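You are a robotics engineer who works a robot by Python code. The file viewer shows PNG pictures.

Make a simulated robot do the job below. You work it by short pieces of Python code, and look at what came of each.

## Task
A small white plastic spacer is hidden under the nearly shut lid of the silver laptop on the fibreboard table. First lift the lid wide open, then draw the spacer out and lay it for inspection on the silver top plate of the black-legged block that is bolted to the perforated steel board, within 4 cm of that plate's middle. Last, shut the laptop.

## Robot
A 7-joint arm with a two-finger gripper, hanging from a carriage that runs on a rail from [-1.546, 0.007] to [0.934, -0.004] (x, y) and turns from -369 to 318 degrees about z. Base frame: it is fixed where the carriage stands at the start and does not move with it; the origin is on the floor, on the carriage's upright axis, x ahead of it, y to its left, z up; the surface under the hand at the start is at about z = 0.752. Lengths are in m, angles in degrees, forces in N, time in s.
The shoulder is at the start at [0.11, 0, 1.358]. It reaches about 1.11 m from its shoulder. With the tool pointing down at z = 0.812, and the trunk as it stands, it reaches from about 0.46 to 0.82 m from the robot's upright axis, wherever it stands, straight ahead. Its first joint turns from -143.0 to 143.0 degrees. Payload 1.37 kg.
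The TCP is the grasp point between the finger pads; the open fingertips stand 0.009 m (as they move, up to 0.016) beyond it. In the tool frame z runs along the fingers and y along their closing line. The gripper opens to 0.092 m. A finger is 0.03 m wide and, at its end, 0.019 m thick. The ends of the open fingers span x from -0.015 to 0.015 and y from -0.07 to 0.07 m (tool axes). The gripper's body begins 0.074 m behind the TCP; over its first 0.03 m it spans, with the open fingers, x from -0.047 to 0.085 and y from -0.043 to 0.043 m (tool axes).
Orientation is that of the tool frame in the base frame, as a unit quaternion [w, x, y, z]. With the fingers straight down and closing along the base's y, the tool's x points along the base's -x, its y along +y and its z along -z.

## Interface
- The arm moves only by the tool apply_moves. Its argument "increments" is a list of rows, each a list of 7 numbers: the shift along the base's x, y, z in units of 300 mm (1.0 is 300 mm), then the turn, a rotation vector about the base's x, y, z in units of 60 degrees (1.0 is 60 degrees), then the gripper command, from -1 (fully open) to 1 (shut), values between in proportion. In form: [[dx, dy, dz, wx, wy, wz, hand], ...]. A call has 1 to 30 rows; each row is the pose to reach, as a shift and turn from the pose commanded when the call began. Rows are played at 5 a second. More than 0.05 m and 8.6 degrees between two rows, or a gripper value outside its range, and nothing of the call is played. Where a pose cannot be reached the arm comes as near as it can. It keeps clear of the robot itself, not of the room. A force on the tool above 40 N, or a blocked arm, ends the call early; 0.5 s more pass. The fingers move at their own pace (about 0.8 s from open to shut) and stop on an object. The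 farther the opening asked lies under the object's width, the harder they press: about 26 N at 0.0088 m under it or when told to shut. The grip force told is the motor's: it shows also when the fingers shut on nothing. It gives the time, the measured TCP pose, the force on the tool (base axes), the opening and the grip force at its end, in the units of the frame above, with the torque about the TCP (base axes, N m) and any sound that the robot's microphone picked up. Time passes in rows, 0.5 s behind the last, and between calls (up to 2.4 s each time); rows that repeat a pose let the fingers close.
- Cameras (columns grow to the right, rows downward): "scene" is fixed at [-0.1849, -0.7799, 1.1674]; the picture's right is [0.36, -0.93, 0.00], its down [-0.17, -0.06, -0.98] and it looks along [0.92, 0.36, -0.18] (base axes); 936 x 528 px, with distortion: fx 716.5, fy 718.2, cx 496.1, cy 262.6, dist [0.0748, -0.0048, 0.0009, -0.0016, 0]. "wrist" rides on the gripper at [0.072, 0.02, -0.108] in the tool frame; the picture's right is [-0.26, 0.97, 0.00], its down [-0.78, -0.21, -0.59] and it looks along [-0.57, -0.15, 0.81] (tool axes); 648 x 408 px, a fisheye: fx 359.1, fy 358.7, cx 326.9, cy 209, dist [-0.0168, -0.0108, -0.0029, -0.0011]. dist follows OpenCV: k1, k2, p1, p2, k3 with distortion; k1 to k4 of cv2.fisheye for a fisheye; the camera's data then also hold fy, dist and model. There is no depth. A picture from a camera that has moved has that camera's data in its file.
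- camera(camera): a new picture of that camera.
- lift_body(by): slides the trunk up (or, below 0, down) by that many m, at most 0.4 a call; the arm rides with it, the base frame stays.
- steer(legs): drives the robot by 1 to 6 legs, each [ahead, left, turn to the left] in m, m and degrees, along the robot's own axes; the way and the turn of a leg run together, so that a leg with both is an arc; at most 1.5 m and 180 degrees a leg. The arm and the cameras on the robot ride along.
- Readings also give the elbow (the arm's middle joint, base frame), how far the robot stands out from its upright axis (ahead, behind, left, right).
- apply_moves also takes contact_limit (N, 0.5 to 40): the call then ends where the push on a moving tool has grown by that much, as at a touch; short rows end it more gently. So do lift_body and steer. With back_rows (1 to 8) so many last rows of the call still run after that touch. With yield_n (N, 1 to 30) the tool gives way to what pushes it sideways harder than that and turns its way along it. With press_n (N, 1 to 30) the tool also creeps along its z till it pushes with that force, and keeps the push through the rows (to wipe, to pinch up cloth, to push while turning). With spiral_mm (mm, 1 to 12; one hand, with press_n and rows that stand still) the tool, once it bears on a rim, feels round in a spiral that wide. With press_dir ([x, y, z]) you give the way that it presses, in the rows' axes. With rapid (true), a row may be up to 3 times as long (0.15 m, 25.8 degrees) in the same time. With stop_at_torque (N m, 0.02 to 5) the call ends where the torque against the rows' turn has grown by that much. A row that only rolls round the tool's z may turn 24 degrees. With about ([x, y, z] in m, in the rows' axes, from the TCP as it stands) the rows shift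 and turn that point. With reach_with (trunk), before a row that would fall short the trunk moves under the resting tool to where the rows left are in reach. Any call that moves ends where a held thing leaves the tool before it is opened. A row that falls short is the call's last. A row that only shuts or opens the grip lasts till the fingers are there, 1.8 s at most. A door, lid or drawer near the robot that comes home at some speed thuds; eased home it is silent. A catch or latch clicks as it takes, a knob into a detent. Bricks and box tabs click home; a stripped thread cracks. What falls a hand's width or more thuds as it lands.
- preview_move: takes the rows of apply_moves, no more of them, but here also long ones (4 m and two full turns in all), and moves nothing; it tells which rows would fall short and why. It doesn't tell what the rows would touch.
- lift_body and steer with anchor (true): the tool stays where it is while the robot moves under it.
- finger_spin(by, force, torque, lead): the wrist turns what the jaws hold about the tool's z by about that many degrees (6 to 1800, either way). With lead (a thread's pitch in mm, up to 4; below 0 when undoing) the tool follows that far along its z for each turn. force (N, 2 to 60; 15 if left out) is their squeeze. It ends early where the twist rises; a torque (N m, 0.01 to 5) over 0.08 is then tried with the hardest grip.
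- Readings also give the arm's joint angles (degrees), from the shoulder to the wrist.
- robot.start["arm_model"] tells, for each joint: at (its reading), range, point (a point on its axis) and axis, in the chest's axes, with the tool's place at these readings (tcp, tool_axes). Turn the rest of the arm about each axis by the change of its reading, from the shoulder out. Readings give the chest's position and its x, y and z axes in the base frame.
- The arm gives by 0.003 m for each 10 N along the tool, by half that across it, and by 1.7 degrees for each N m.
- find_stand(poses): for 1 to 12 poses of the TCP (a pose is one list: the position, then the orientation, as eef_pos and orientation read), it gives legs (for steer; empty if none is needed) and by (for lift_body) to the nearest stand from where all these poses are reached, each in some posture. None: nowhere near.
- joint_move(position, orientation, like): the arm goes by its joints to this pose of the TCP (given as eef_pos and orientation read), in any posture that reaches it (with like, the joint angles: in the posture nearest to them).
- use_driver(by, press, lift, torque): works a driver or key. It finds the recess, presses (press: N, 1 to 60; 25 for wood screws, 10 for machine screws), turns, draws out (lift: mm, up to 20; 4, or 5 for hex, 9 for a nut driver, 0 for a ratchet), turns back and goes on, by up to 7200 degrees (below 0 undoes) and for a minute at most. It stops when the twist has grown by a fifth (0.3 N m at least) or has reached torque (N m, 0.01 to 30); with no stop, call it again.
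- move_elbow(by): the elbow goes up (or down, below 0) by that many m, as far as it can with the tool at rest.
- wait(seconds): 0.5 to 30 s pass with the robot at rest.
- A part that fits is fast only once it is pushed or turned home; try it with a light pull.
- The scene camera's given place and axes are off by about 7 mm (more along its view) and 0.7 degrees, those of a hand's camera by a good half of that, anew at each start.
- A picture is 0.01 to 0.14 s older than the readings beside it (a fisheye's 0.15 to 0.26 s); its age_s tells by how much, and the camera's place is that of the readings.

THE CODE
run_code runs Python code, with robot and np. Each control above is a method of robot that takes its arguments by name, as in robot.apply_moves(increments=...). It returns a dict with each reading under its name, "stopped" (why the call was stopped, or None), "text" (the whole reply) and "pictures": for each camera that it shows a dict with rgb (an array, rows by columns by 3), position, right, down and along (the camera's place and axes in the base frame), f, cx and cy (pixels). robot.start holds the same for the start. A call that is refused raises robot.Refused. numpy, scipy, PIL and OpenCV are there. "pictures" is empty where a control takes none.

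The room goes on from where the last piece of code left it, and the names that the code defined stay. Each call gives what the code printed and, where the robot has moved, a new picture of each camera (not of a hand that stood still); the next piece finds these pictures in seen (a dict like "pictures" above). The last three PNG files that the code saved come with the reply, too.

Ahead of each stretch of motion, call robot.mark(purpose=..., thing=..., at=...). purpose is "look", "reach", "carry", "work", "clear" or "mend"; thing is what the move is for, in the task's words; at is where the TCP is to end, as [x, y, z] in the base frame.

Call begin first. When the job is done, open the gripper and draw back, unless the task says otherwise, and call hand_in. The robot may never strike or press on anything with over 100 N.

Request:
begin()

```text
The code runs in /workdir/runs/start0.
time_s: 0.0
eef_pos: [0.7845, 0.1492, 1.0899]
orientation: [0.0, 0.0, 1.0, 0.0]
wrist_force: [-0.2, -0.2, -0.6]
ft_torque: [0.01, -0.01, 0.01]
grip_width: 0.0921
gripper_force: 0.0
joint angles: [-41.0, 37.1, 18.5, 0.8, -13.4, -36.7, 1.3]
elbow: [0.5551, 0.1428, 1.3339]
trunk travel left (down, up): [-0.19, 0.391]
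robot x, y, heading: [-0.0001, 0.0004, -0.1]
stands out: [0.839, 0.14, 0.22, 0.121]
chest position: [-0.0001, -0.0009, 1.2724]
chest axes: [[1.0, 0.0, 0.0], [0.0, 1.0, 0.0], [0.0, 0.0, 1.0]]
at 0 s; pictures: scene, wrist
```

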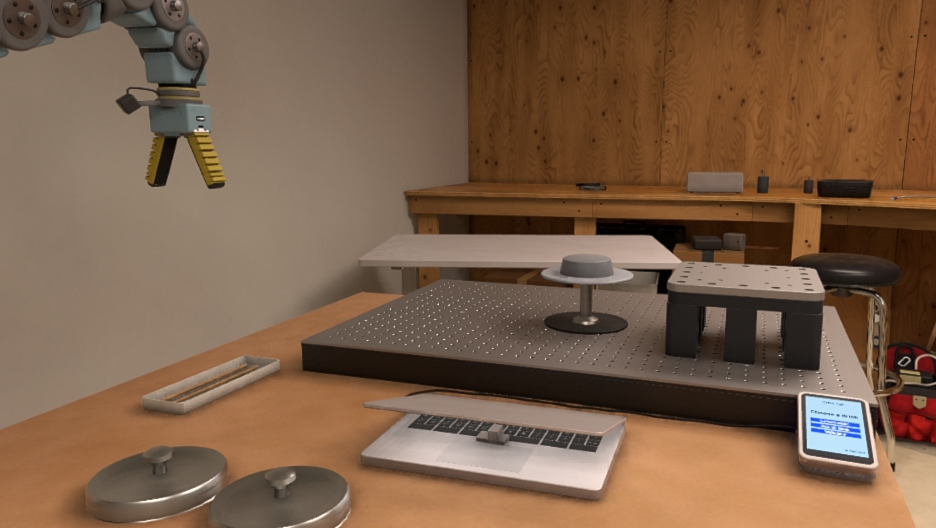

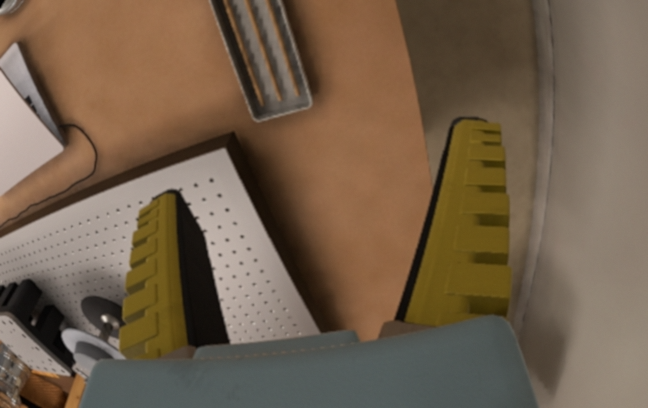

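```python
import cv2, json
from PIL import Image
s=robot.start
for k,v in s.items():
    if k not in('pictures',): print(k, v)
for c,p in s['pictures'].items():
    print(c,{k:v for k,v in p.items() if k!='rgb'})
sc=s['pictures']['scene']
def crop(p,x0,y0,x1,y1,k,name):
    im=Image.fromarray(np.asarray(p['rgb']).astype(np.uint8)).crop((x0,y0,x1,y1)).resize((int((x1-x0)*k),int((y1-y0)*k)),Image.BICUBIC)
    im.save(name)
crop(sc,340,370,660,520,5,'a.png')
crop(sc,640,240,860,390,6,'b.png')
crop(s['pictures']['wrist'],0,0,324,408,3,'c.png')
```

```text
stopped None
text time_s: 0.0
eef_pos: [0.7845, 0.1492, 1.0899]
orientation: [0.0, 0.0, 1.0, 0.0]
wrist_force: [-0.2, -0.2, -0.6]
ft_torque: [0.01, -0.01, 0.01]
grip_width: 0.0921
gripper_force: 0.0
joint angles: [-41.0, 37.1, 18.5, 0.8, -13.4, -36.7, 1.3]
elbow: [0.5551, 0.1428, 1.3339]
trunk travel left (down, up): [-0.19, 0.391]
robot x, y, heading: [-0.0001, 0.0004, -0.1]
stands out: [0.839, 0.14, 0.22, 0.121]
chest position: [-0.0001, -0.0009, 1.2724]
chest axes: [[1.0, 0.0, 0.0], [0.0, 1.0, 0.0], [0.0, 0.0, 1.0]]
time_s 0.0
eef_pos [0.7845, 0.1492, 1.0899]
orientation [0.0, 0.0, 1.0, 0.0]
wrist_force [-0.2, -0.2, -0.6]
ft_torque [0.01, -0.01, 0.01]
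grip_width 0.0921
gripper_force 0.0
joint angles [-41.0, 37.1, 18.5, 0.8, -13.4, -36.7, 1.3]
elbow [0.5551, 0.1428, 1.3339]
trunk travel left (down, up) [-0.19, 0.391]
robot x, y, heading [-0.0001, 0.0004, -0.1]
stands out [0.839, 0.14, 0.22, 0.121]
chest position [-0.0001, -0.0009, 1.2724]
chest axes [[1.0, 0.0, 0.0], [0.0, 1.0, 0.0], [0.0, 0.0, 1.0]]
arm_model {'at': [-41.03, 37.09, 18.46, 0.84, -13.43, -36.71, 1.33], 'range': [[-141.0, 141.0], [-24.0, 37.0], [-36.0, 36.0], [-17.0, 37.0], [-164.0, 164.0], [-39.0, 39.0], [-172.0, 172.0]], 'point': [[0.11, 0.0, 0.085], [0.1905, 0.07, -0.073], [0.2981, 0.135, -0.0248], [0.5571, 0.1434, 0.0599], [0.6211, 0.1449, 0.0834], [0.7844, 0.1487, 0.0302], [0.7844, 0.1487, -0.0298]], 'axis': [[0.0, 0.0, -1.0], [1.9693, -2.2631, 0.0], [0.5473, 0.4763, -1.8637], [0.4101, -3.8823, -0.8717], [0.9387, 0.0219, 0.3441], [0.0698, -2.9992, 0.0004], [0.0001, -0.0001, -1.0]], 'slides': [False, False, False, False, False, False, False], 'tcp': [0.7844, 0.1486, -0.1828], 'tool_axes': [[-1.0, -0.0001, -0.0001], [-0.0001, 1.0, -0.0001], [0.0001, -0.0001, -1.0]]}
scene {'position': array([-0.1849, -0.7799,  1.1674]), 'right': array([ 0.3629, -0.9318,  0.    ]), 'down': array([-0.1652, -0.0643, -0.9842]), 'along': array([ 0.9171,  0.3571, -0.1773]), 'f': 716.5, 'cx': 496.1, 'cy': 262.6, 'fy': 718.2, 'dist': array([ 0.0748, -0.0048,  0.0009, -0.0016,  0.    ]), 'model': 'radial', 'age_s': 0.034}
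wrist {'position': array([0.7124, 0.1678, 1.198 ]), 'right': array([ 2.619e-01,  9.651e-01, -5.000e-04]), 'down': array([ 0.7797, -0.2113,  0.5894]), 'along': array([ 0.5687, -0.1547, -0.8078]), 'f': 359.1, 'cx': 326.9, 'cy': 209.0, 'fy': 358.7, 'dist': array([-0.0168, -0.0108, -0.0029, -0.0011]), 'model': 'fisheye', 'age_s': 0.173}
at 0 s; pictures: a.png, b.png, c.png
```

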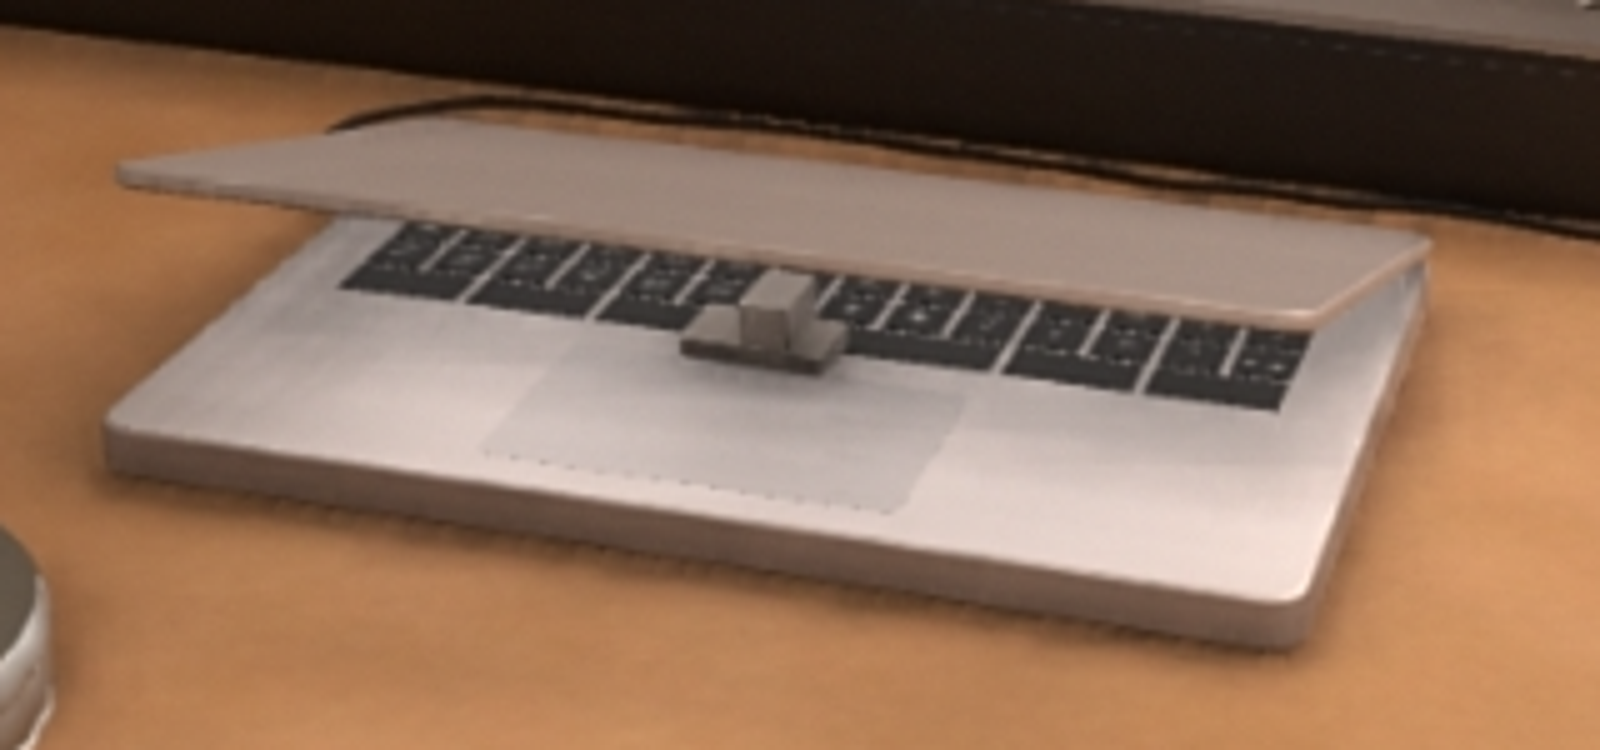

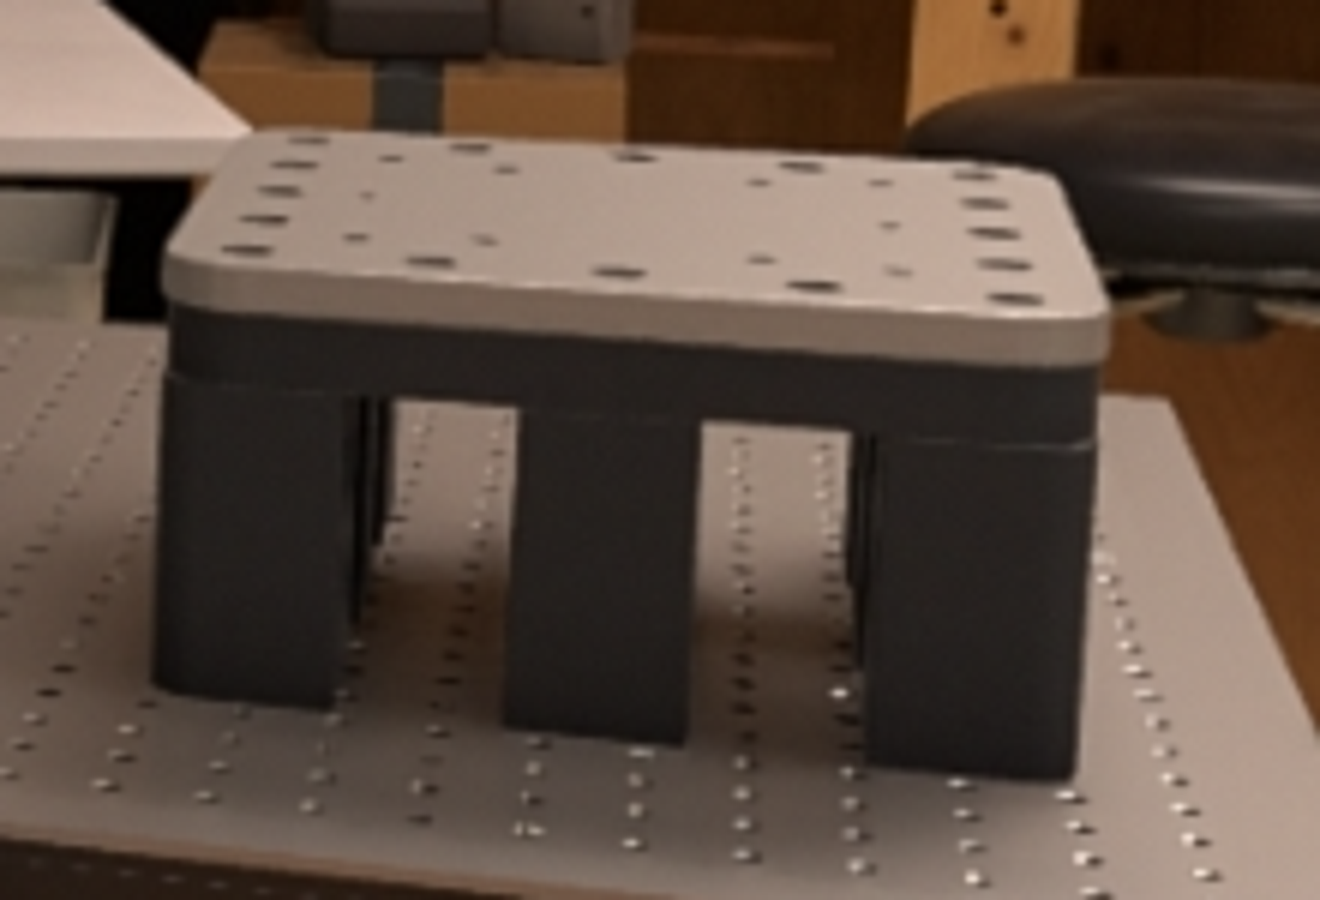

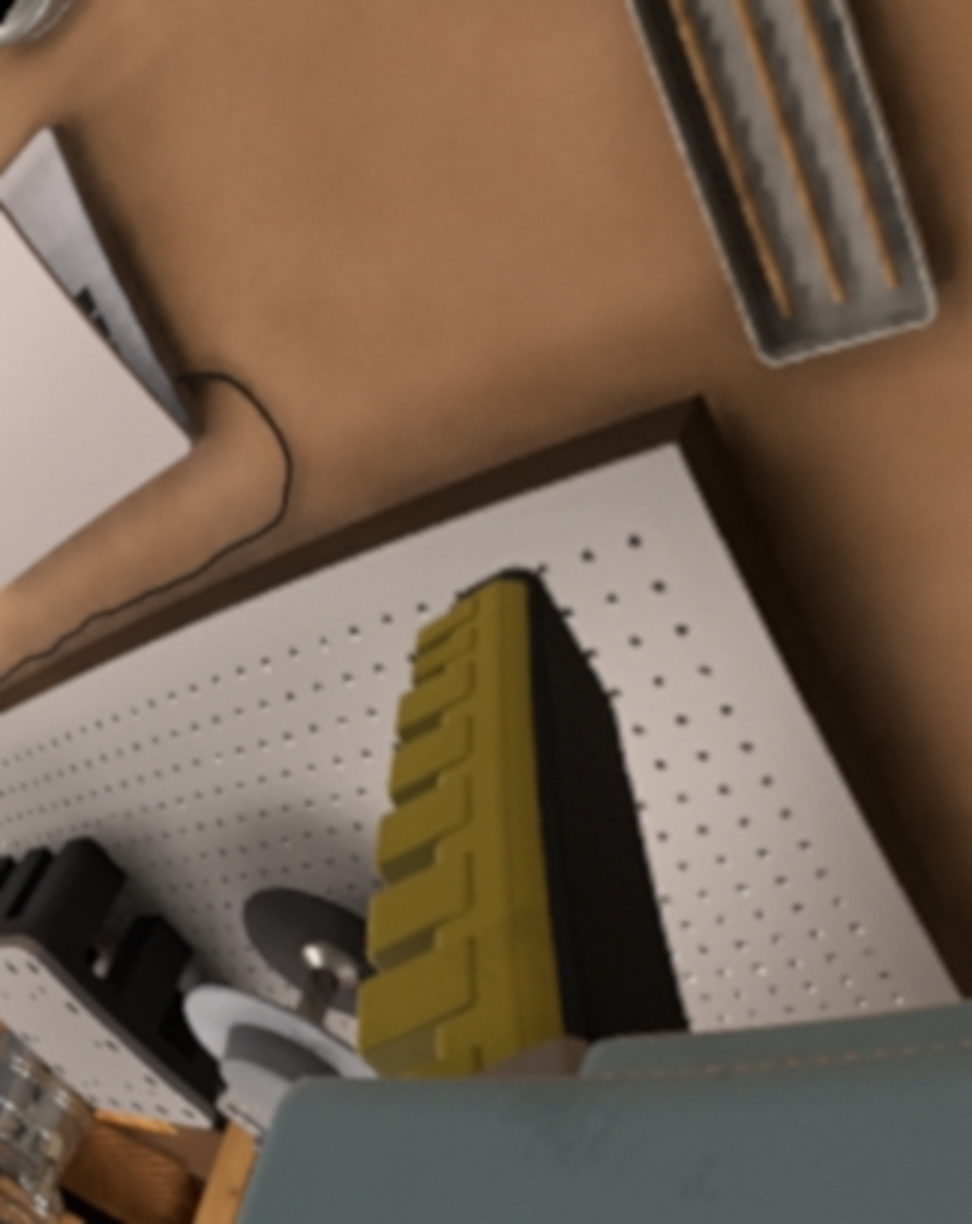

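```python
from scipy.spatial.transform import Rotation as R, Slerp
np.set_printoptions(precision=4,suppress=True,linewidth=160)
def KK(p): return np.array([[p['f'],0,p['cx']],[0,p.get('fy',p['f']),p['cy']],[0,0,1.]])
def ray(p,u,v):
    pt=np.array([[[u,v]]],float)
    if p['model']=='fisheye': n=cv2.fisheye.undistortPoints(pt,KK(p),np.array(p['dist'],float))[0,0]
    else: n=cv2.undistortPoints(pt,KK(p),np.array(p['dist'],float))[0,0]
    d=n[0]*np.array(p['right'])+n[1]*np.array(p['down'])+np.array(p['along'])
    return np.array(p['position'],float),d/np.linalg.norm(d)
def onz(p,u,v,z):
    o,d=ray(p,u,v); return o+d*(z-o[2])/d[2]
def proj(p,X):
    X=np.atleast_2d(X)-np.array(p['position'])
    C=np.stack([X@np.array(p['right']),X@np.array(p['down']),X@np.array(p['along'])],1)
    if p['model']=='fisheye':
        r=np.hypot(C[:,0],C[:,1]); th=np.arctan2(r,C[:,2]); k=p['dist']
        td=th*(1+k[0]*th**2+k[1]*th**4+k[2]*th**6+k[3]*th**8)
        return np.stack([p['f']*td*C[:,0]/r+p['cx'],p['fy']*td*C[:,1]/r+p['cy']],1)
    return cv2.projectPoints(C.reshape(-1,1,3),np.zeros(3),np.zeros(3),KK(p),np.array(p['dist'],float))[0][:,0]
def tri(*obs):
    A=np.zeros((3,3));b=np.zeros(3);rs=[]
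    for p,u,v in obs:
        o,d=ray(p,u,v);M=np.eye(3)-np.outer(d,d);A+=M;b+=M@o;rs.append((o,M))
    X=np.linalg.solve(A,b)
    return X,[float(np.linalg.norm(M@(X-o))) for o,M in rs]
w0=s['pictures']['wrist']
def A(x,y): return (340+x/5-0.5,370+y/5-0.5)
def C(x,y): return (x/3-0.5,y/3-0.5)
def B(x,y): return (640+x/6-0.5,240+y/6-0.5)
print('base FL top',tri((sc,*A(102,420)),(w0,*C(50,124))))
print('lid back left',tri((sc,*A(430,114)),(w0,*C(194,446))))
print('board corner top',tri((sc,302,342.5),(w0,*C(677,442))))
print('board corner bot',tri((sc,303,369),(w0,*C(702,396))))
for n,a,z in [('FLb',(104,470),.752),('FRb',(1300,652),.752),('FLt',(102,420),.767),('FRt',(1303,606),.767),('BRb',(1430,300),.752),('BRt',(1432,236),.775)]:
    print(n,onz(sc,*A(*a),z))
print(onz(sc,303,369,.752),onz(w0,*C(702,396),.752))
```

```text
base FL top (array([ 0.5697, -0.3008,  0.7615]), [0.003892071139849148, 0.003892071139848966])
lid back left (array([ 0.7816, -0.2879,  0.7695]), [0.004655087073261458, 0.004655087073261372])
board corner top (array([ 0.8608, -0.0026,  0.7986]), [0.005959200781591752, 0.0059592007815917145])
board corner bot (array([ 0.8609, -0.003 ,  0.7492]), [0.006531982654223571, 0.006531982654223524])
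FLb [ 0.5567 -0.3053  0.752 ]
FRb [ 0.5764 -0.6113  0.752 ]
FLt [ 0.5538 -0.307   0.767 ]
FRt [ 0.5694 -0.6133  0.767 ]
BRb [ 0.7846 -0.6003  0.752 ]
BRt [ 0.775  -0.6021  0.775 ]
[ 0.8422 -0.0099  0.752 ] [ 0.8652 -0.0071  0.752 ]
at 0 s; pictures: none, as the robot has not moved
```

```python
def overlay(p,segs,x0,y0,x1,y1,k,name,pts=None):
    im=np.array(Image.fromarray(np.asarray(p['rgb']).astype(np.uint8)).crop((x0,y0,x1,y1)).resize((int((x1-x0)*k),int((y1-y0)*k)),Image.BICUBIC))
    for a,b in segs:
        q=proj(p,np.linspace(a,b,12)); q=((q+0.5-[x0,y0])*k)
        cv2.polylines(im,[q.round().astype(np.int32)],False,(0,255,0),1,cv2.LINE_AA)
    if pts is not None:
        for q in proj(p,np.array(pts)):
            q=((q+0.5-[x0,y0])*k); cv2.circle(im,tuple(int(round(t)) for t in q),3,(255,0,0),-1)
    Image.fromarray(im).save(name)
t=np.array(s['eef_pos'])
pts=[t+[dx,dy,-.009] for dx in(-.015,.015) for dy in(-.07,-.046,.046,.07)]+[t, w0['position']]
overlay(sc,[],90,0,260,210,5,'a.png',pts)
crop(sc,350,380,450,480,10,'b.png')
crop(sc,560,400,660,510,10,'c.png')
```

```text
at 0 s; pictures: a.png, b.png, c.png
```

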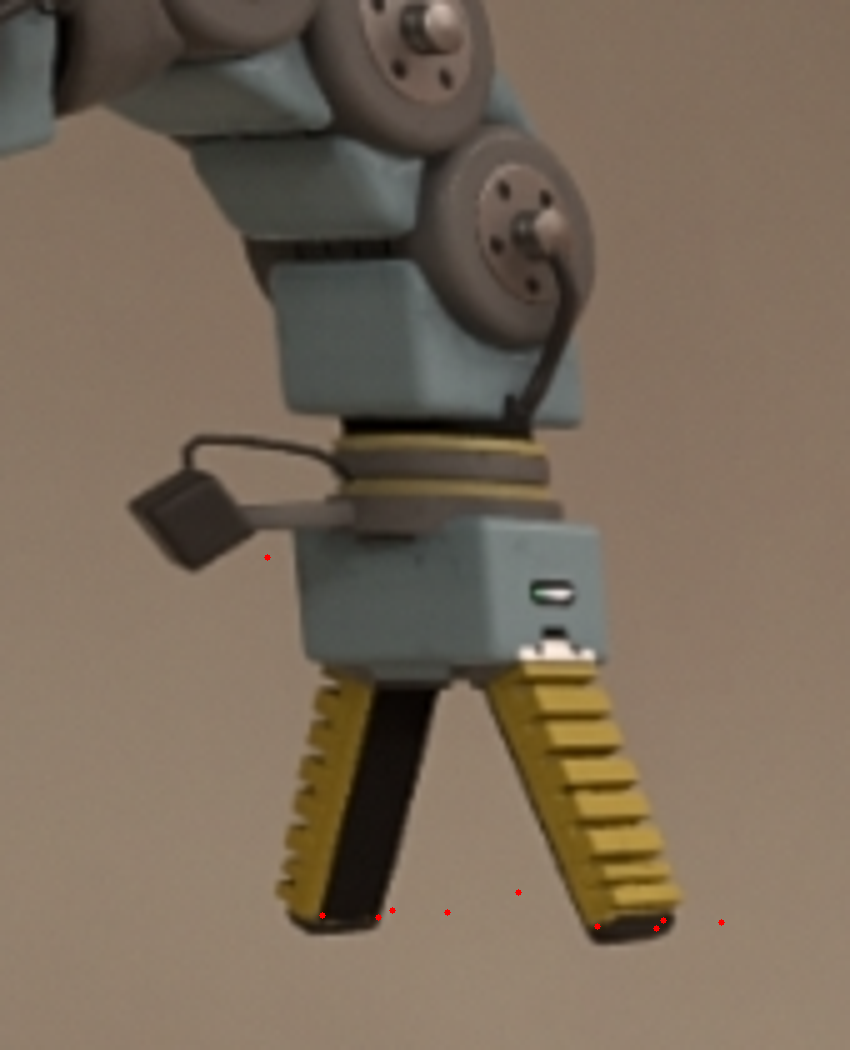

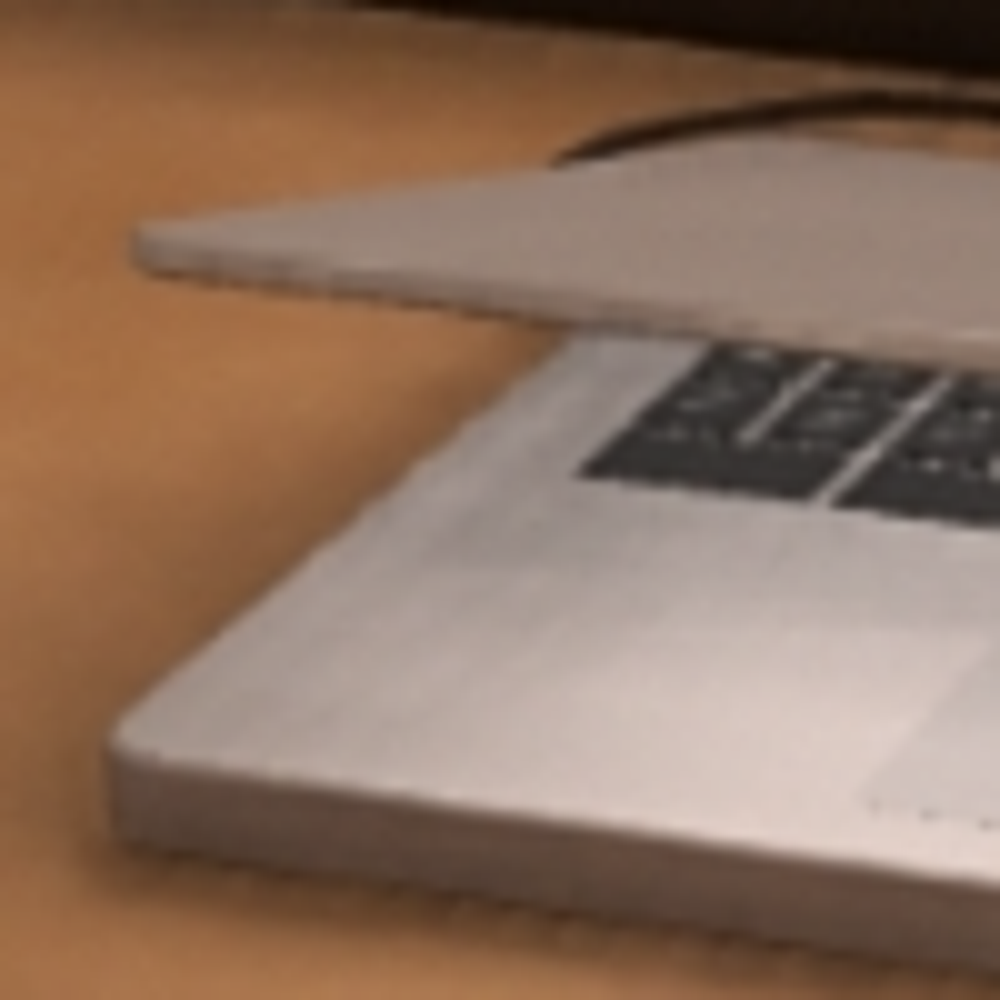

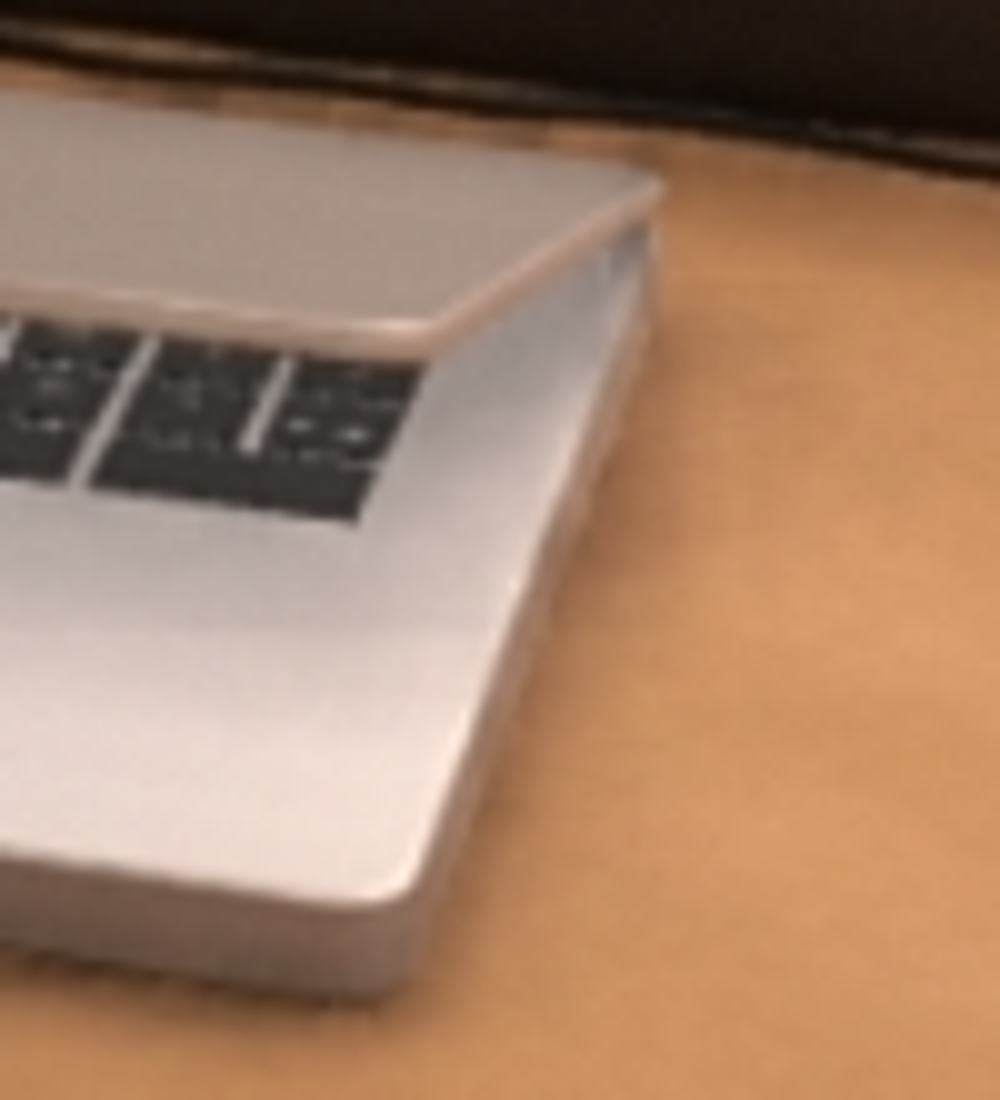

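```python
from scipy.optimize import least_squares
def corr(p,e):
    M=np.stack([p['right'],p['down'],p['along']],1).astype(float)
    U,_,Vt=np.linalg.svd(M);M=U@Vt
    q=dict(p); M2=M@R.from_rotvec(e[3:6]).as_matrix()
    q['position']=np.array(p['position'])+M@e[:3]; q['right'],q['down'],q['along']=M2.T
    return q
# laptop params: hx,hy (hinge mid), yaw, W, D, ztop(base), theta, tl
def lap(L):
    hx,hy,yaw,W,D,zt,th,tl=L
    ex=np.array([np.cos(yaw),np.sin(yaw),0]);ey=np.array([-np.sin(yaw),np.cos(yaw),0]);ez=np.array([0,0,1.])
    H=np.array([hx,hy,zt]); r=-ex*np.cos(th)+ez*np.sin(th); n=ex*np.sin(th)+ez*np.cos(th)
    P={}
    for sn,sg in(('L',1),('R',-1)):
        h=H+ey*sg*W/2
        P['B'+sn+'t']=h;P['F'+sn+'t']=h-ex*D
        P['B'+sn+'b']=np.r_[h[:2],.752];P['F'+sn+'b']=np.r_[(h-ex*D)[:2],.752]
        P['lB'+sn+'i']=h+n*.0005;P['lB'+sn+'o']=h+n*(tl+.0005)
        P['lF'+sn+'i']=h+r*D+n*.0005;P['lF'+sn+'o']=h+r*D+n*(tl+.0005)
    return P
def lapsegs(L):
    P=lap(L)
    E=[('FLt','FRt'),('FLb','FRb'),('FLt','BLt'),('FRt','BRt'),('FRb','BRb'),('FLb','BLb'),('lFLo','lFRo'),('lFLi','lFRi'),('lFLo','lBLo'),('lFRo','lBRo'),('lBLo','lBRo'),('FLt','FLb'),('FRt','FRb')]
    return [(P[a],P[b]) for a,b in E]
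def lineres(p,uv,a,b):
    o,d=ray(p,*uv); n=np.cross(a-o,b-o); n/=np.linalg.norm(n); return (n@d)*p['f']
def Bb(x,y): return (350+x/10-.5,380+y/10-.5)
def Cc(x,y): return (560+x/10-.5,400+y/10-.5)
sc_lines=[(('FLt','FRt'),[Bb(200,768),Bb(900,868),Cc(20,852),Cc(300,903)]),
(('FLb','FRb'),[Bb(200,858),Bb(900,958),Cc(20,948),Cc(300,995)]),
(('FLt','BLt'),[Bb(160,688),Bb(540,365)]),
(('FRt','BRt'),[Cc(435,830),Cc(620,330)]),
(('lFLi','lFRi'),[Bb(200,280),Bb(800,350),Cc(100,328),Cc(330,360)]),
(('lFLo','lFRo'),[Bb(220,246),Bb(900,328),Cc(100,292),Cc(330,322)]),
(('lFLo','lBLo'),[Bb(220,215),Bb(550,168)]),
(('lFRo','lBRo'),[Cc(470,295),Cc(620,205)]),
(('lBLo','lBRo'),[Bb(900,145),Cc(100,100),Cc(560,157)])]
w0_lines=[(('FLt','FRt'),[C(10,163),C(35,137)]),(('lFLo','lBLo'),[C(5,208),C(170,413)]),(('lBLo','lBRo'),[C(170,463),C(5,583)]),(('FLb','BLb'),[C(70,158),C(170,362)])]
def G(x,y): return (90+x/5-.5,y/5-.5)
def res(x):
    es,ew,L=x[:6],x[6:12],x[12:20]
    a=corr(sc,es);b=corr(w0,ew);P=lap(L);r=[]
    for (m,n),us in sc_lines:
        for uv in us: r.append(lineres(a,uv,P[m],P[n])/.5)
    for (m,n),us in w0_lines:
        for uv in us: r.append(lineres(b,uv,P[m],P[n])/1.)
    X=x[20:23]
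    r+=list(proj(a,X)[0]-[302,342.5])+list(proj(b,X)[0]-C(677,442))
    Xb=np.r_[X[:2],.752]
    r+=list(proj(a,Xb)[0]-[303,369])+list(proj(b,Xb)[0]-C(702,396))
    r+=list((proj(a,t+[0,0,-.009])[0]-(proj(sc,t+[0,0,-.009])[0]+[-8,2.2]))/1.2)
    r+=list(es[:3]/[.005,.005,.008])+list(es[3:]/np.radians(.5))+list(ew[:3]/.003)+list(ew[3:]/np.radians(.3))
    return np.array(r)
x0=np.r_[np.zeros(12),.785,-.445,.05,.304,.212,.764,.33,.004,.86,0,.8]
f=least_squares(res,x0,x_scale=.01)
print(f.x[:6],f.x[6:12],f.x[12:20],f.x[20:],np.degrees(f.x[[14,18]]),f.cost); print(f.fun)
print(np.sqrt(np.diag(np.linalg.inv(f.jac.T@f.jac)))[12:20])
es,ew,L=f.x[:6],f.x[6:12],f.x[12:20]; S=corr(sc,es); W0=corr(w0,ew); zb=f.x[22]
overlay(S,lapsegs(L),340,370,660,520,5,'a.png')
print('spacer',[onz(S,*A(*q),L[5]) for q in[(681,355),(822,376),(848,345)]])
print('legs',[onz(S,*B(*q),zb) for q in[(155,690),(1078,780)]])
print('potlids',onz(S,157,485,.765),onz(S,280,502,.765),onz(S,351,495,.765),onz(S,280,474,.80),'phone',onz(S,800,474,.752),onz(S,876,482,.752))
print('plate FL',tri((S,*B(160,265)),(W0,*C(25,935))),'BL',tri((S,*B(250,128)),(W0,*C(215,1125))))
print('stand',onz(S,586,322,zb))
```

```text
[0.0019 0.0005 0.0051 0.0018 0.0059 0.0059] [ 0.0003 -0.0004 -0.0015  0.0008 -0.0009  0.0007] [ 0.7897 -0.4497  0.0449  0.3105  0.2164  0.7636  0.2851  0.0043] [ 0.8637 -0.007   0.7997] [ 2.5709 16.3373] 8.038207515671646
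[-0.1194 -0.3789 -0.433   0.8593  0.5585 -0.192  -0.1107  0.2553 -0.0568  0.0318  0.7545 -0.2127  0.2655 -0.3187 -0.2427  0.1073  0.0463  0.0464  0.2334
  0.2902 -0.1938  0.0553 -1.0603  0.2226 -0.7243 -0.1431  0.1373 -0.0492 -0.7893 -1.3005 -1.2301  0.2414  0.171   2.1553  0.5573 -0.0727 -0.0929 -0.0986
 -0.2035  0.1661 -0.9763 -0.0087 -0.068  -0.0493  0.0556  0.3781  0.0925  0.6396  0.2036  0.6738  0.6747  0.0866 -0.1213 -0.4971  0.1614 -0.1714  0.1364]
[0.004  0.0034 0.0053 0.0016 0.002  0.0005 0.003  0.0004]
spacer [array([ 0.6567, -0.4296,  0.7636]), array([ 0.6574, -0.4695,  0.7636]), array([ 0.6781, -0.4694,  0.7636])]
legs [array([ 1.012 , -0.6287,  0.7997]), array([ 1.0198, -0.862 ,  0.7997])]
potlids [ 0.421  -0.1277  0.765 ] [ 0.4333 -0.2878  0.765 ] [ 0.4722 -0.3537  0.765 ] [ 0.43   -0.2922  0.8   ] phone [ 0.7349 -0.8289  0.752 ] [ 0.7474 -0.9112  0.752 ]
plate FL (array([ 0.9927, -0.6275,  0.9215]), [0.0035542184177310998, 0.0035542184177308287]) BL (array([ 1.2263, -0.625 ,  0.9238]), [4.152211948893944e-05, 4.1522119489377384e-05])
stand [ 1.173  -0.4528  0.7997]
at 0 s; pictures: a.png
```

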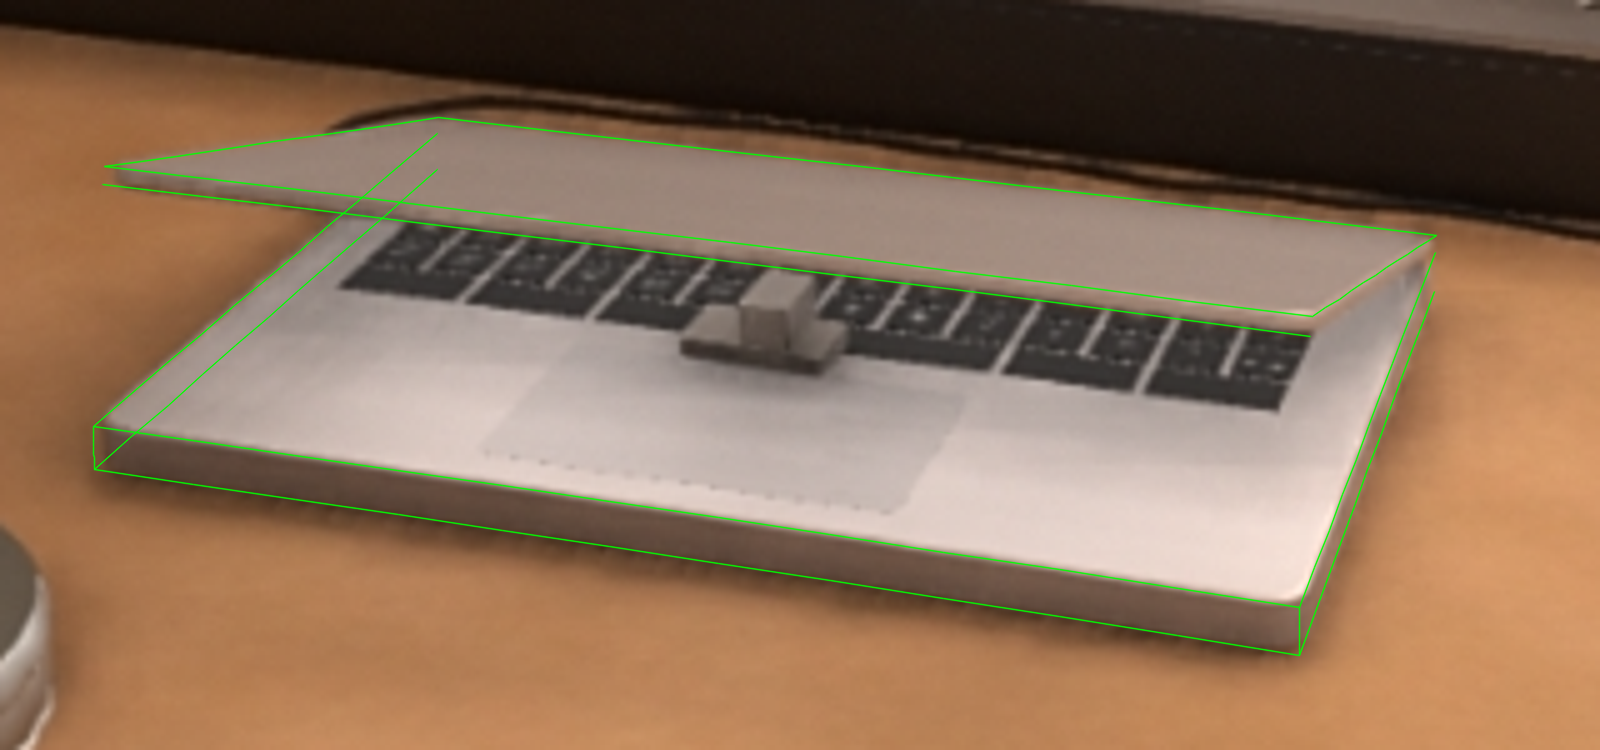

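```python
def axes(L):
    yaw=L[2]; return np.array([np.cos(yaw),np.sin(yaw),0]),np.array([-np.sin(yaw),np.cos(yaw),0]),np.array([0,0,1.])
def Rtool(phi,yaw):  # phi: pitch below horizontal (deg), yaw in rad
    return R.from_euler('z',yaw)*R.from_euler('y',-(90-phi),degrees=True)*R.from_quat([0,1,0,0])
def wq(r): q=r.as_quat(); return [float(q[3]),float(q[0]),float(q[1]),float(q[2])]
def fq(q): return R.from_quat([q[1],q[2],q[3],q[0]])
def lidrn(L,th):
    ex,ey,ez=axes(L);th=np.radians(th);return -ex*np.cos(th)+ez*np.sin(th),ex*np.sin(th)+ez*np.cos(th)
def openpose(L,th,phi,sov=.028,clear=0.):
    H=np.array([L[0],L[1],L[5]]);r,n=lidrn(L,th);Rt=Rtool(phi,L[2]);E=H+r*L[4]
    Q=E+sov*Rt.apply([0,0,1]) if phi>th else E-sov*r
    return Q-Rt.apply([-.015-clear,0,.016]),Rt
def phio(th): return 40+(th-16)/(112-16)*45
cs=[onz(S,*B(*q),.922) for q in[(247,250),(1015,298),(975,175),(308,140)]]
print(cs,np.mean(cs,0)); PC=np.mean(cs,0)
poses=[openpose(L,th,phio(th)) for th in(16,40,65,90,112)]+[(np.array([.668,-.45,.785]),Rtool(90,L[2])),(np.array([.6,-.457,.785]),Rtool(90,L[2])),(np.array([.92,-.445,1.0]),Rtool(90,L[2]))]
for p,r in poses: print(p)
pl=lambda ps:[list(map(float,p))+wq(r) for p,r in ps]
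print(robot.find_stand(poses=pl(poses))['text'])
for yw in(0,-30,-60):
    print(yw,robot.find_stand(poses=pl(poses+[(PC+[0,0,.021],Rtool(90,np.radians(yw))),(PC+[0,0,.08],Rtool(90,np.radians(yw)))]))['text'])
am=s['arm_model']
AT=np.array(am['at']);RG=np.array(am['range']);PT=np.array(am['point']);AX=np.array(am['axis'])
def fk(q,pts=False):
    T=np.eye(4);out=[]
    for i in range(7):
        out.append(T[:3,:3]@PT[i]+T[:3,3])
        M=R.from_rotvec(AX[i]*np.radians(q[i]-AT[i])).as_matrix();Ti=np.eye(4);Ti[:3,:3]=M;Ti[:3,3]=PT[i]-M@PT[i];T=T@Ti
    p=T[:3,:3]@am['tcp']+T[:3,3];Rm=T[:3,:3]@np.array(am['tool_axes']).T
    return (p,Rm,np.array(out)) if pts else (p,Rm)
print(np.linalg.norm(AX,axis=1))
```

```text
[array([ 1.0363, -0.6464,  0.922 ]), array([ 1.0407, -0.8407,  0.922 ]), array([ 1.2254, -0.8367,  0.922 ]), array([ 1.2204, -0.6436,  0.922 ])] [ 1.1307 -0.7418  0.922 ]
[ 0.5814 -0.4591  0.804 ]
[ 0.6199 -0.4573  0.8839]
[ 0.6895 -0.4542  0.9418]
[ 0.771  -0.4506  0.9634]
[ 0.8439 -0.4473  0.9529]
[ 0.668 -0.45   0.785]
[ 0.6   -0.457  0.785]
[ 0.92  -0.445  1.   ]
legs: [[0.3043, -0.0014, 0.0]]
by: 0.1
0 legs: None
by: None
-30 legs: None
by: None
-60 legs: None
by: None
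[1.     3.     1.9999 4.     1.     3.     1.    ]
at 0 s; pictures: scene, wrist
```

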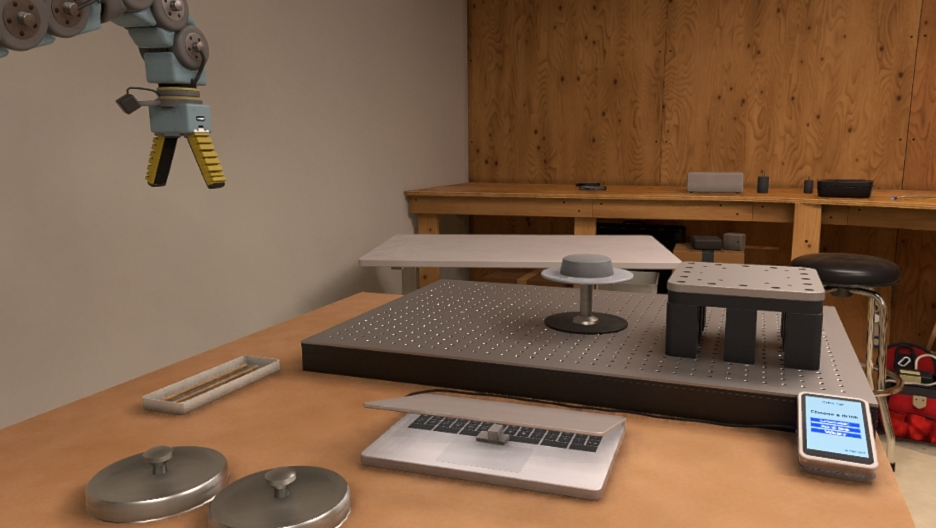

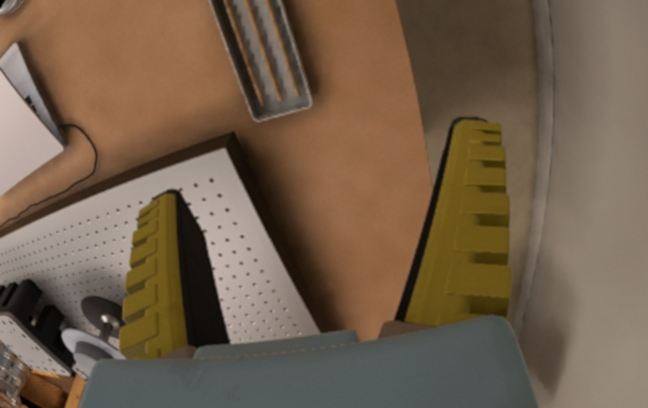

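```python
import time
GN=np.linalg.norm(AX,axis=1);AU=AX/GN[:,None];TCP0=np.array(am['tcp']);TA0=np.array(am['tool_axes']).T
def rod(a,t):
    K=np.array([[0,-a[2],a[1]],[a[2],0,-a[0]],[-a[1],a[0],0]]);return np.eye(3)+np.sin(t)*K+(1-np.cos(t))*K@K
def fkj(q):
    M=np.eye(3);tt=np.zeros(3);ps=[];ax=[]
    for i in range(7):
        ps.append(M@PT[i]+tt);ax.append(M@AU[i]);Mi=rod(AU[i],GN[i]*np.radians(q[i]-AT[i]));tt=tt+M@(PT[i]-Mi@PT[i]);M=M@Mi
    p=M@TCP0+tt;ps=np.array(ps);ax=np.array(ax)
    return p,M@TA0,np.vstack([np.cross(ax,p-ps).T,ax.T]),ps
MID=RG.mean(1);HALF=(RG[:,1]-RG[:,0])/2
def ik(p,Rm,q,it=60,k0=.05):
    q=np.array(q,float)
    for i in range(it):
        pp,RR,J,_=fkj(q);e=np.r_[p-pp,.3*R.from_matrix(Rm@RR.T).as_rotvec()];J=J*np.array([1,1,1,.3,.3,.3])[:,None]
        Ji=J.T@np.linalg.inv(J@J.T+1e-4*np.eye(6));u=(q-MID)/HALF
        dq=Ji@e+(np.eye(7)-Ji@J)@(-k0*4*u**5)*(i<it-6)
        m=np.abs(dq).max()
        if m>.3:dq*=.3/m
        q=np.clip(q+np.degrees(dq)/GN,RG[:,0],RG[:,1])
    return q,np.linalg.norm(e)
def toch(p,r,st):
    Rc=R.from_euler('z',st[1],degrees=True).inv();return Rc.apply(p-np.array([st[0],-.001,1.2724+st[2]])),(Rc*r).as_matrix()
t0=time.time()
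for st in[(x,h,z) for x in(0.1,.2,.3,.4) for h in(0,-45) for z in(-.1,0,.1)]:
    q=AT.copy();q[0]+=45+st[1];o=[]
    for p,r in poses:
        q,e=ik(*toch(p,r,st),q);o.append('X' if e>.002 else '%.2f'%np.abs((q-MID)/HALF).max())
    print(st,o)
print(time.time()-t0)
for st in[(x,h,z) for x in(.7,.8,.9,.93) for h in(0,-45,-70) for z in(-.1,0,.1)]:
    q=AT.copy();q[0]+=70+st[1];o=[]
    for p,r in [(PC+[0,0,.021],Rtool(90,0)),(PC+[0,0,.12],Rtool(90,0))]:
        q,e=ik(*toch(p,r,st),q);o.append('X%.3f'%e if e>.002 else '%.2f'%np.abs((q-MID)/HALF).max())
    print(st,o,q.round())
```

```text
(0.1, 0, -0.1) ['X', 'X', 'X', 'X', 'X', '0.83', '0.89', 'X']
(0.1, 0, 0) ['X', '0.94', '0.99', '0.92', 'X', '0.68', '0.74', 'X']
(0.1, 0, 0.1) ['0.93', '0.94', '0.81', '0.78', 'X', '0.58', '0.61', 'X']
(0.1, -45, -0.1) ['X', 'X', 'X', 'X', 'X', '0.90', '0.97', 'X']
(0.1, -45, 0) ['0.93', 'X', 'X', '0.97', 'X', '0.86', '0.89', 'X']
(0.1, -45, 0.1) ['X', 'X', '0.83', '0.81', 'X', '0.81', '0.86', 'X']
(0.2, 0, -0.1) ['X', 'X', 'X', 'X', 'X', '0.93', '0.97', 'X']
(0.2, 0, 0) ['X', 'X', 'X', 'X', '0.92', '0.76', '0.79', 'X']
(0.2, 0, 0.1) ['0.97', 'X', '0.87', '0.87', '0.77', '0.59', '0.68', 'X']
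(0.2, -45, -0.1) ['X', 'X', 'X', 'X', 'X', '0.97', 'X', 'X']
(0.2, -45, 0) ['0.93', '0.84', '0.91', 'X', 'X', 'X', '0.88', 'X']
(0.2, -45, 0.1) ['X', 'X', 'X', 'X', 'X', 'X', '0.89', 'X']
(0.3, 0, -0.1) ['X', 'X', 'X', 'X', 'X', 'X', 'X', 'X']
(0.3, 0, 0) ['0.89', 'X', '0.87', 'X', 'X', 'X', '0.93', 'X']
(0.3, 0, 0.1) ['X', 'X', 'X', 'X', 'X', 'X', 'X', 'X']
(0.3, -45, -0.1) ['X', '0.96', '0.98', '0.98', '0.92', '0.89', '0.90', 'X']
(0.3, -45, 0) ['0.92', '0.79', '0.85', '0.92', 'X', 'X', 'X', 'X']
(0.3, -45, 0.1) ['0.73', '0.85', '0.82', '0.90', 'X', '0.78', '0.72', '0.96']
(0.4, 0, -0.1) ['0.90', '0.90', '0.97', 'X', 'X', '0.78', '0.77', 'X']
(0.4, 0, 0) ['0.88', 'X', '0.82', '0.93', 'X', 'X', 'X', 'X']
(0.4, 0, 0.1) ['0.69', '0.92', '0.94', '0.81', 'X', '0.78', '0.74', '0.87']
(0.4, -45, -0.1) ['X', 'X', 'X', 'X', 'X', 'X', 'X', 'X']
(0.4, -45, 0) ['X', 'X', 'X', 'X', 'X', '1.00', 'X', 'X']
(0.4, -45, 0.1) ['0.77', '0.79', '0.77', '0.83', '0.90', '0.67', '0.67', '0.93']
4.370707750320435
(0.7, 0, -0.1) ['X0.057', 'X0.097'] [ 52.  33.   7.   9. -13. -39. -75.]
(0.7, 0, 0) ['X0.058', 'X0.067'] [ 65.  30.   0.  11.   3. -39. -64.]
(0.7, 0, 0.1) ['X0.070', 'X0.058'] [ 52.  29.   9.   7.   0. -37. -71.]
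(0.7, -45, -0.1) ['X0.064', 'X0.112'] [  8.  36.   5.   5.   1. -38. -64.]
(0.7, -45, 0) ['X0.017', 'X0.066'] [ 12.  32.   3.   5.  -1. -38. -62.]
(0.7, -45, 0.1) ['X0.025', 'X0.016'] [ 11.  29.   3.   5.   1. -36. -62.]
(0.7, -70, -0.1) ['X0.060', 'X0.107'] [-11.  36.  -2.   5.  -5. -39. -56.]
(0.7, -70, 0) ['X0.009', 'X0.010'] [-16.  31.   2.   9.  -0. -39. -58.]
(0.7, -70, 0.1) ['X0.023', 'X0.009'] [-11.  29.  -2.   7.  -1. -37. -56.]
(0.8, 0, -0.1) ['X0.067', 'X0.116'] [ 66.  35.   4.   6.   2. -37. -75.]
(0.8, 0, 0) ['X0.033', 'X0.076'] [ 68.  32.   3.   6.   0. -37. -74.]
(0.8, 0, 0.1) ['X0.044', 'X0.033'] [ 68.  29.   3.   6.   1. -36. -73.]
(0.8, -45, -0.1) ['0.96', 'X0.016'] [ 20.  37.   1.   1.  -1. -39. -68.]
(0.8, -45, 0) ['0.86', '0.96'] [ 19.  36.   3.  -2.  -2. -33. -69.]
(0.8, -45, 0.1) ['0.75', '0.86'] [ 18.  33.   4.  -2.  -1. -30. -70.]
(0.8, -70, -0.1) ['0.98', 'X0.048'] [ -7.  37.   0.  -1.  -0. -37. -64.]
(0.8, -70, 0) ['0.87', '0.98'] [-15.  36.   6.  -3.  -4. -32. -67.]
(0.8, -70, 0.1) ['0.73', '0.88'] [-17.  33.   8.  -3.  -3. -29. -69.]
(0.9, 0, -0.1) ['X0.015', 'X0.055'] [ 81.  33.  -1.   9.   4. -39. -77.]
(0.9, 0, 0) ['X0.014', 'X0.020'] [ 73.  31.   4.   8.  -2. -39. -82.]
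(0.9, 0, 0.1) ['X0.024', 'X0.011'] [ 78.  27.   1.   9.   1. -39. -79.]
(0.9, -45, -0.1) ['X0.014', 'X0.080'] [  4.  37.  17.  -0. -17. -38. -87.]
(0.9, -45, 0) ['0.89', 'X0.016'] [  9.  37.  16.  -4. -12. -32. -84.]
(0.9, -45, 0.1) ['0.76', '0.90'] [  9.  34.  16.  -4.  -6. -28. -85.]
(0.9, -70, -0.1) ['X0.022', 'X0.045'] [-34.  37.  23.   3. -21. -39. -90.]
(0.9, -70, 0) ['0.91', 'X0.024'] [-30.  37.  22.  -2. -16. -32. -85.]
(0.9, -70, 0.1) ['0.77', '0.92'] [-25.  34.  20.  -4.  -8. -28. -83.]
(0.93, 0, -0.1) ['X0.034', 'X0.114'] [ 81.  36.  -1.   5.  -4. -39. -82.]
(0.93, 0, 0) ['X0.005', 'X0.035'] [ 83.  32.  -1.   6.  -1. -39. -81.]
(0.93, 0, 0.1) ['X0.032', 'X0.005'] [ 74.  28.   6.   7.   1. -38. -85.]
(0.93, -45, -0.1) ['X0.019', 'X0.055'] [  1.  37.  21.   2. -19. -39. -94.]
(0.93, -45, 0) ['0.90', 'X0.022'] [  7.  37.  18.  -3. -14. -32. -88.]
(0.93, -45, 0.1) ['0.76', '0.91'] [  9.  34.  18.  -4.  -7. -28. -88.]
(0.93, -70, -0.1) ['X0.021', 'X0.047'] [-34.  37.  25.   4. -23. -39. -94.]
(0.93, -70, 0) ['0.93', 'X0.025'] [-32.  37.  25.  -1. -18. -33. -89.]
(0.93, -70, 0.1) ['0.78', '0.93'] [-24.  35.  21.  -5. -10. -27. -86.]
at 0 s; pictures: none, as the robot has not moved
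```

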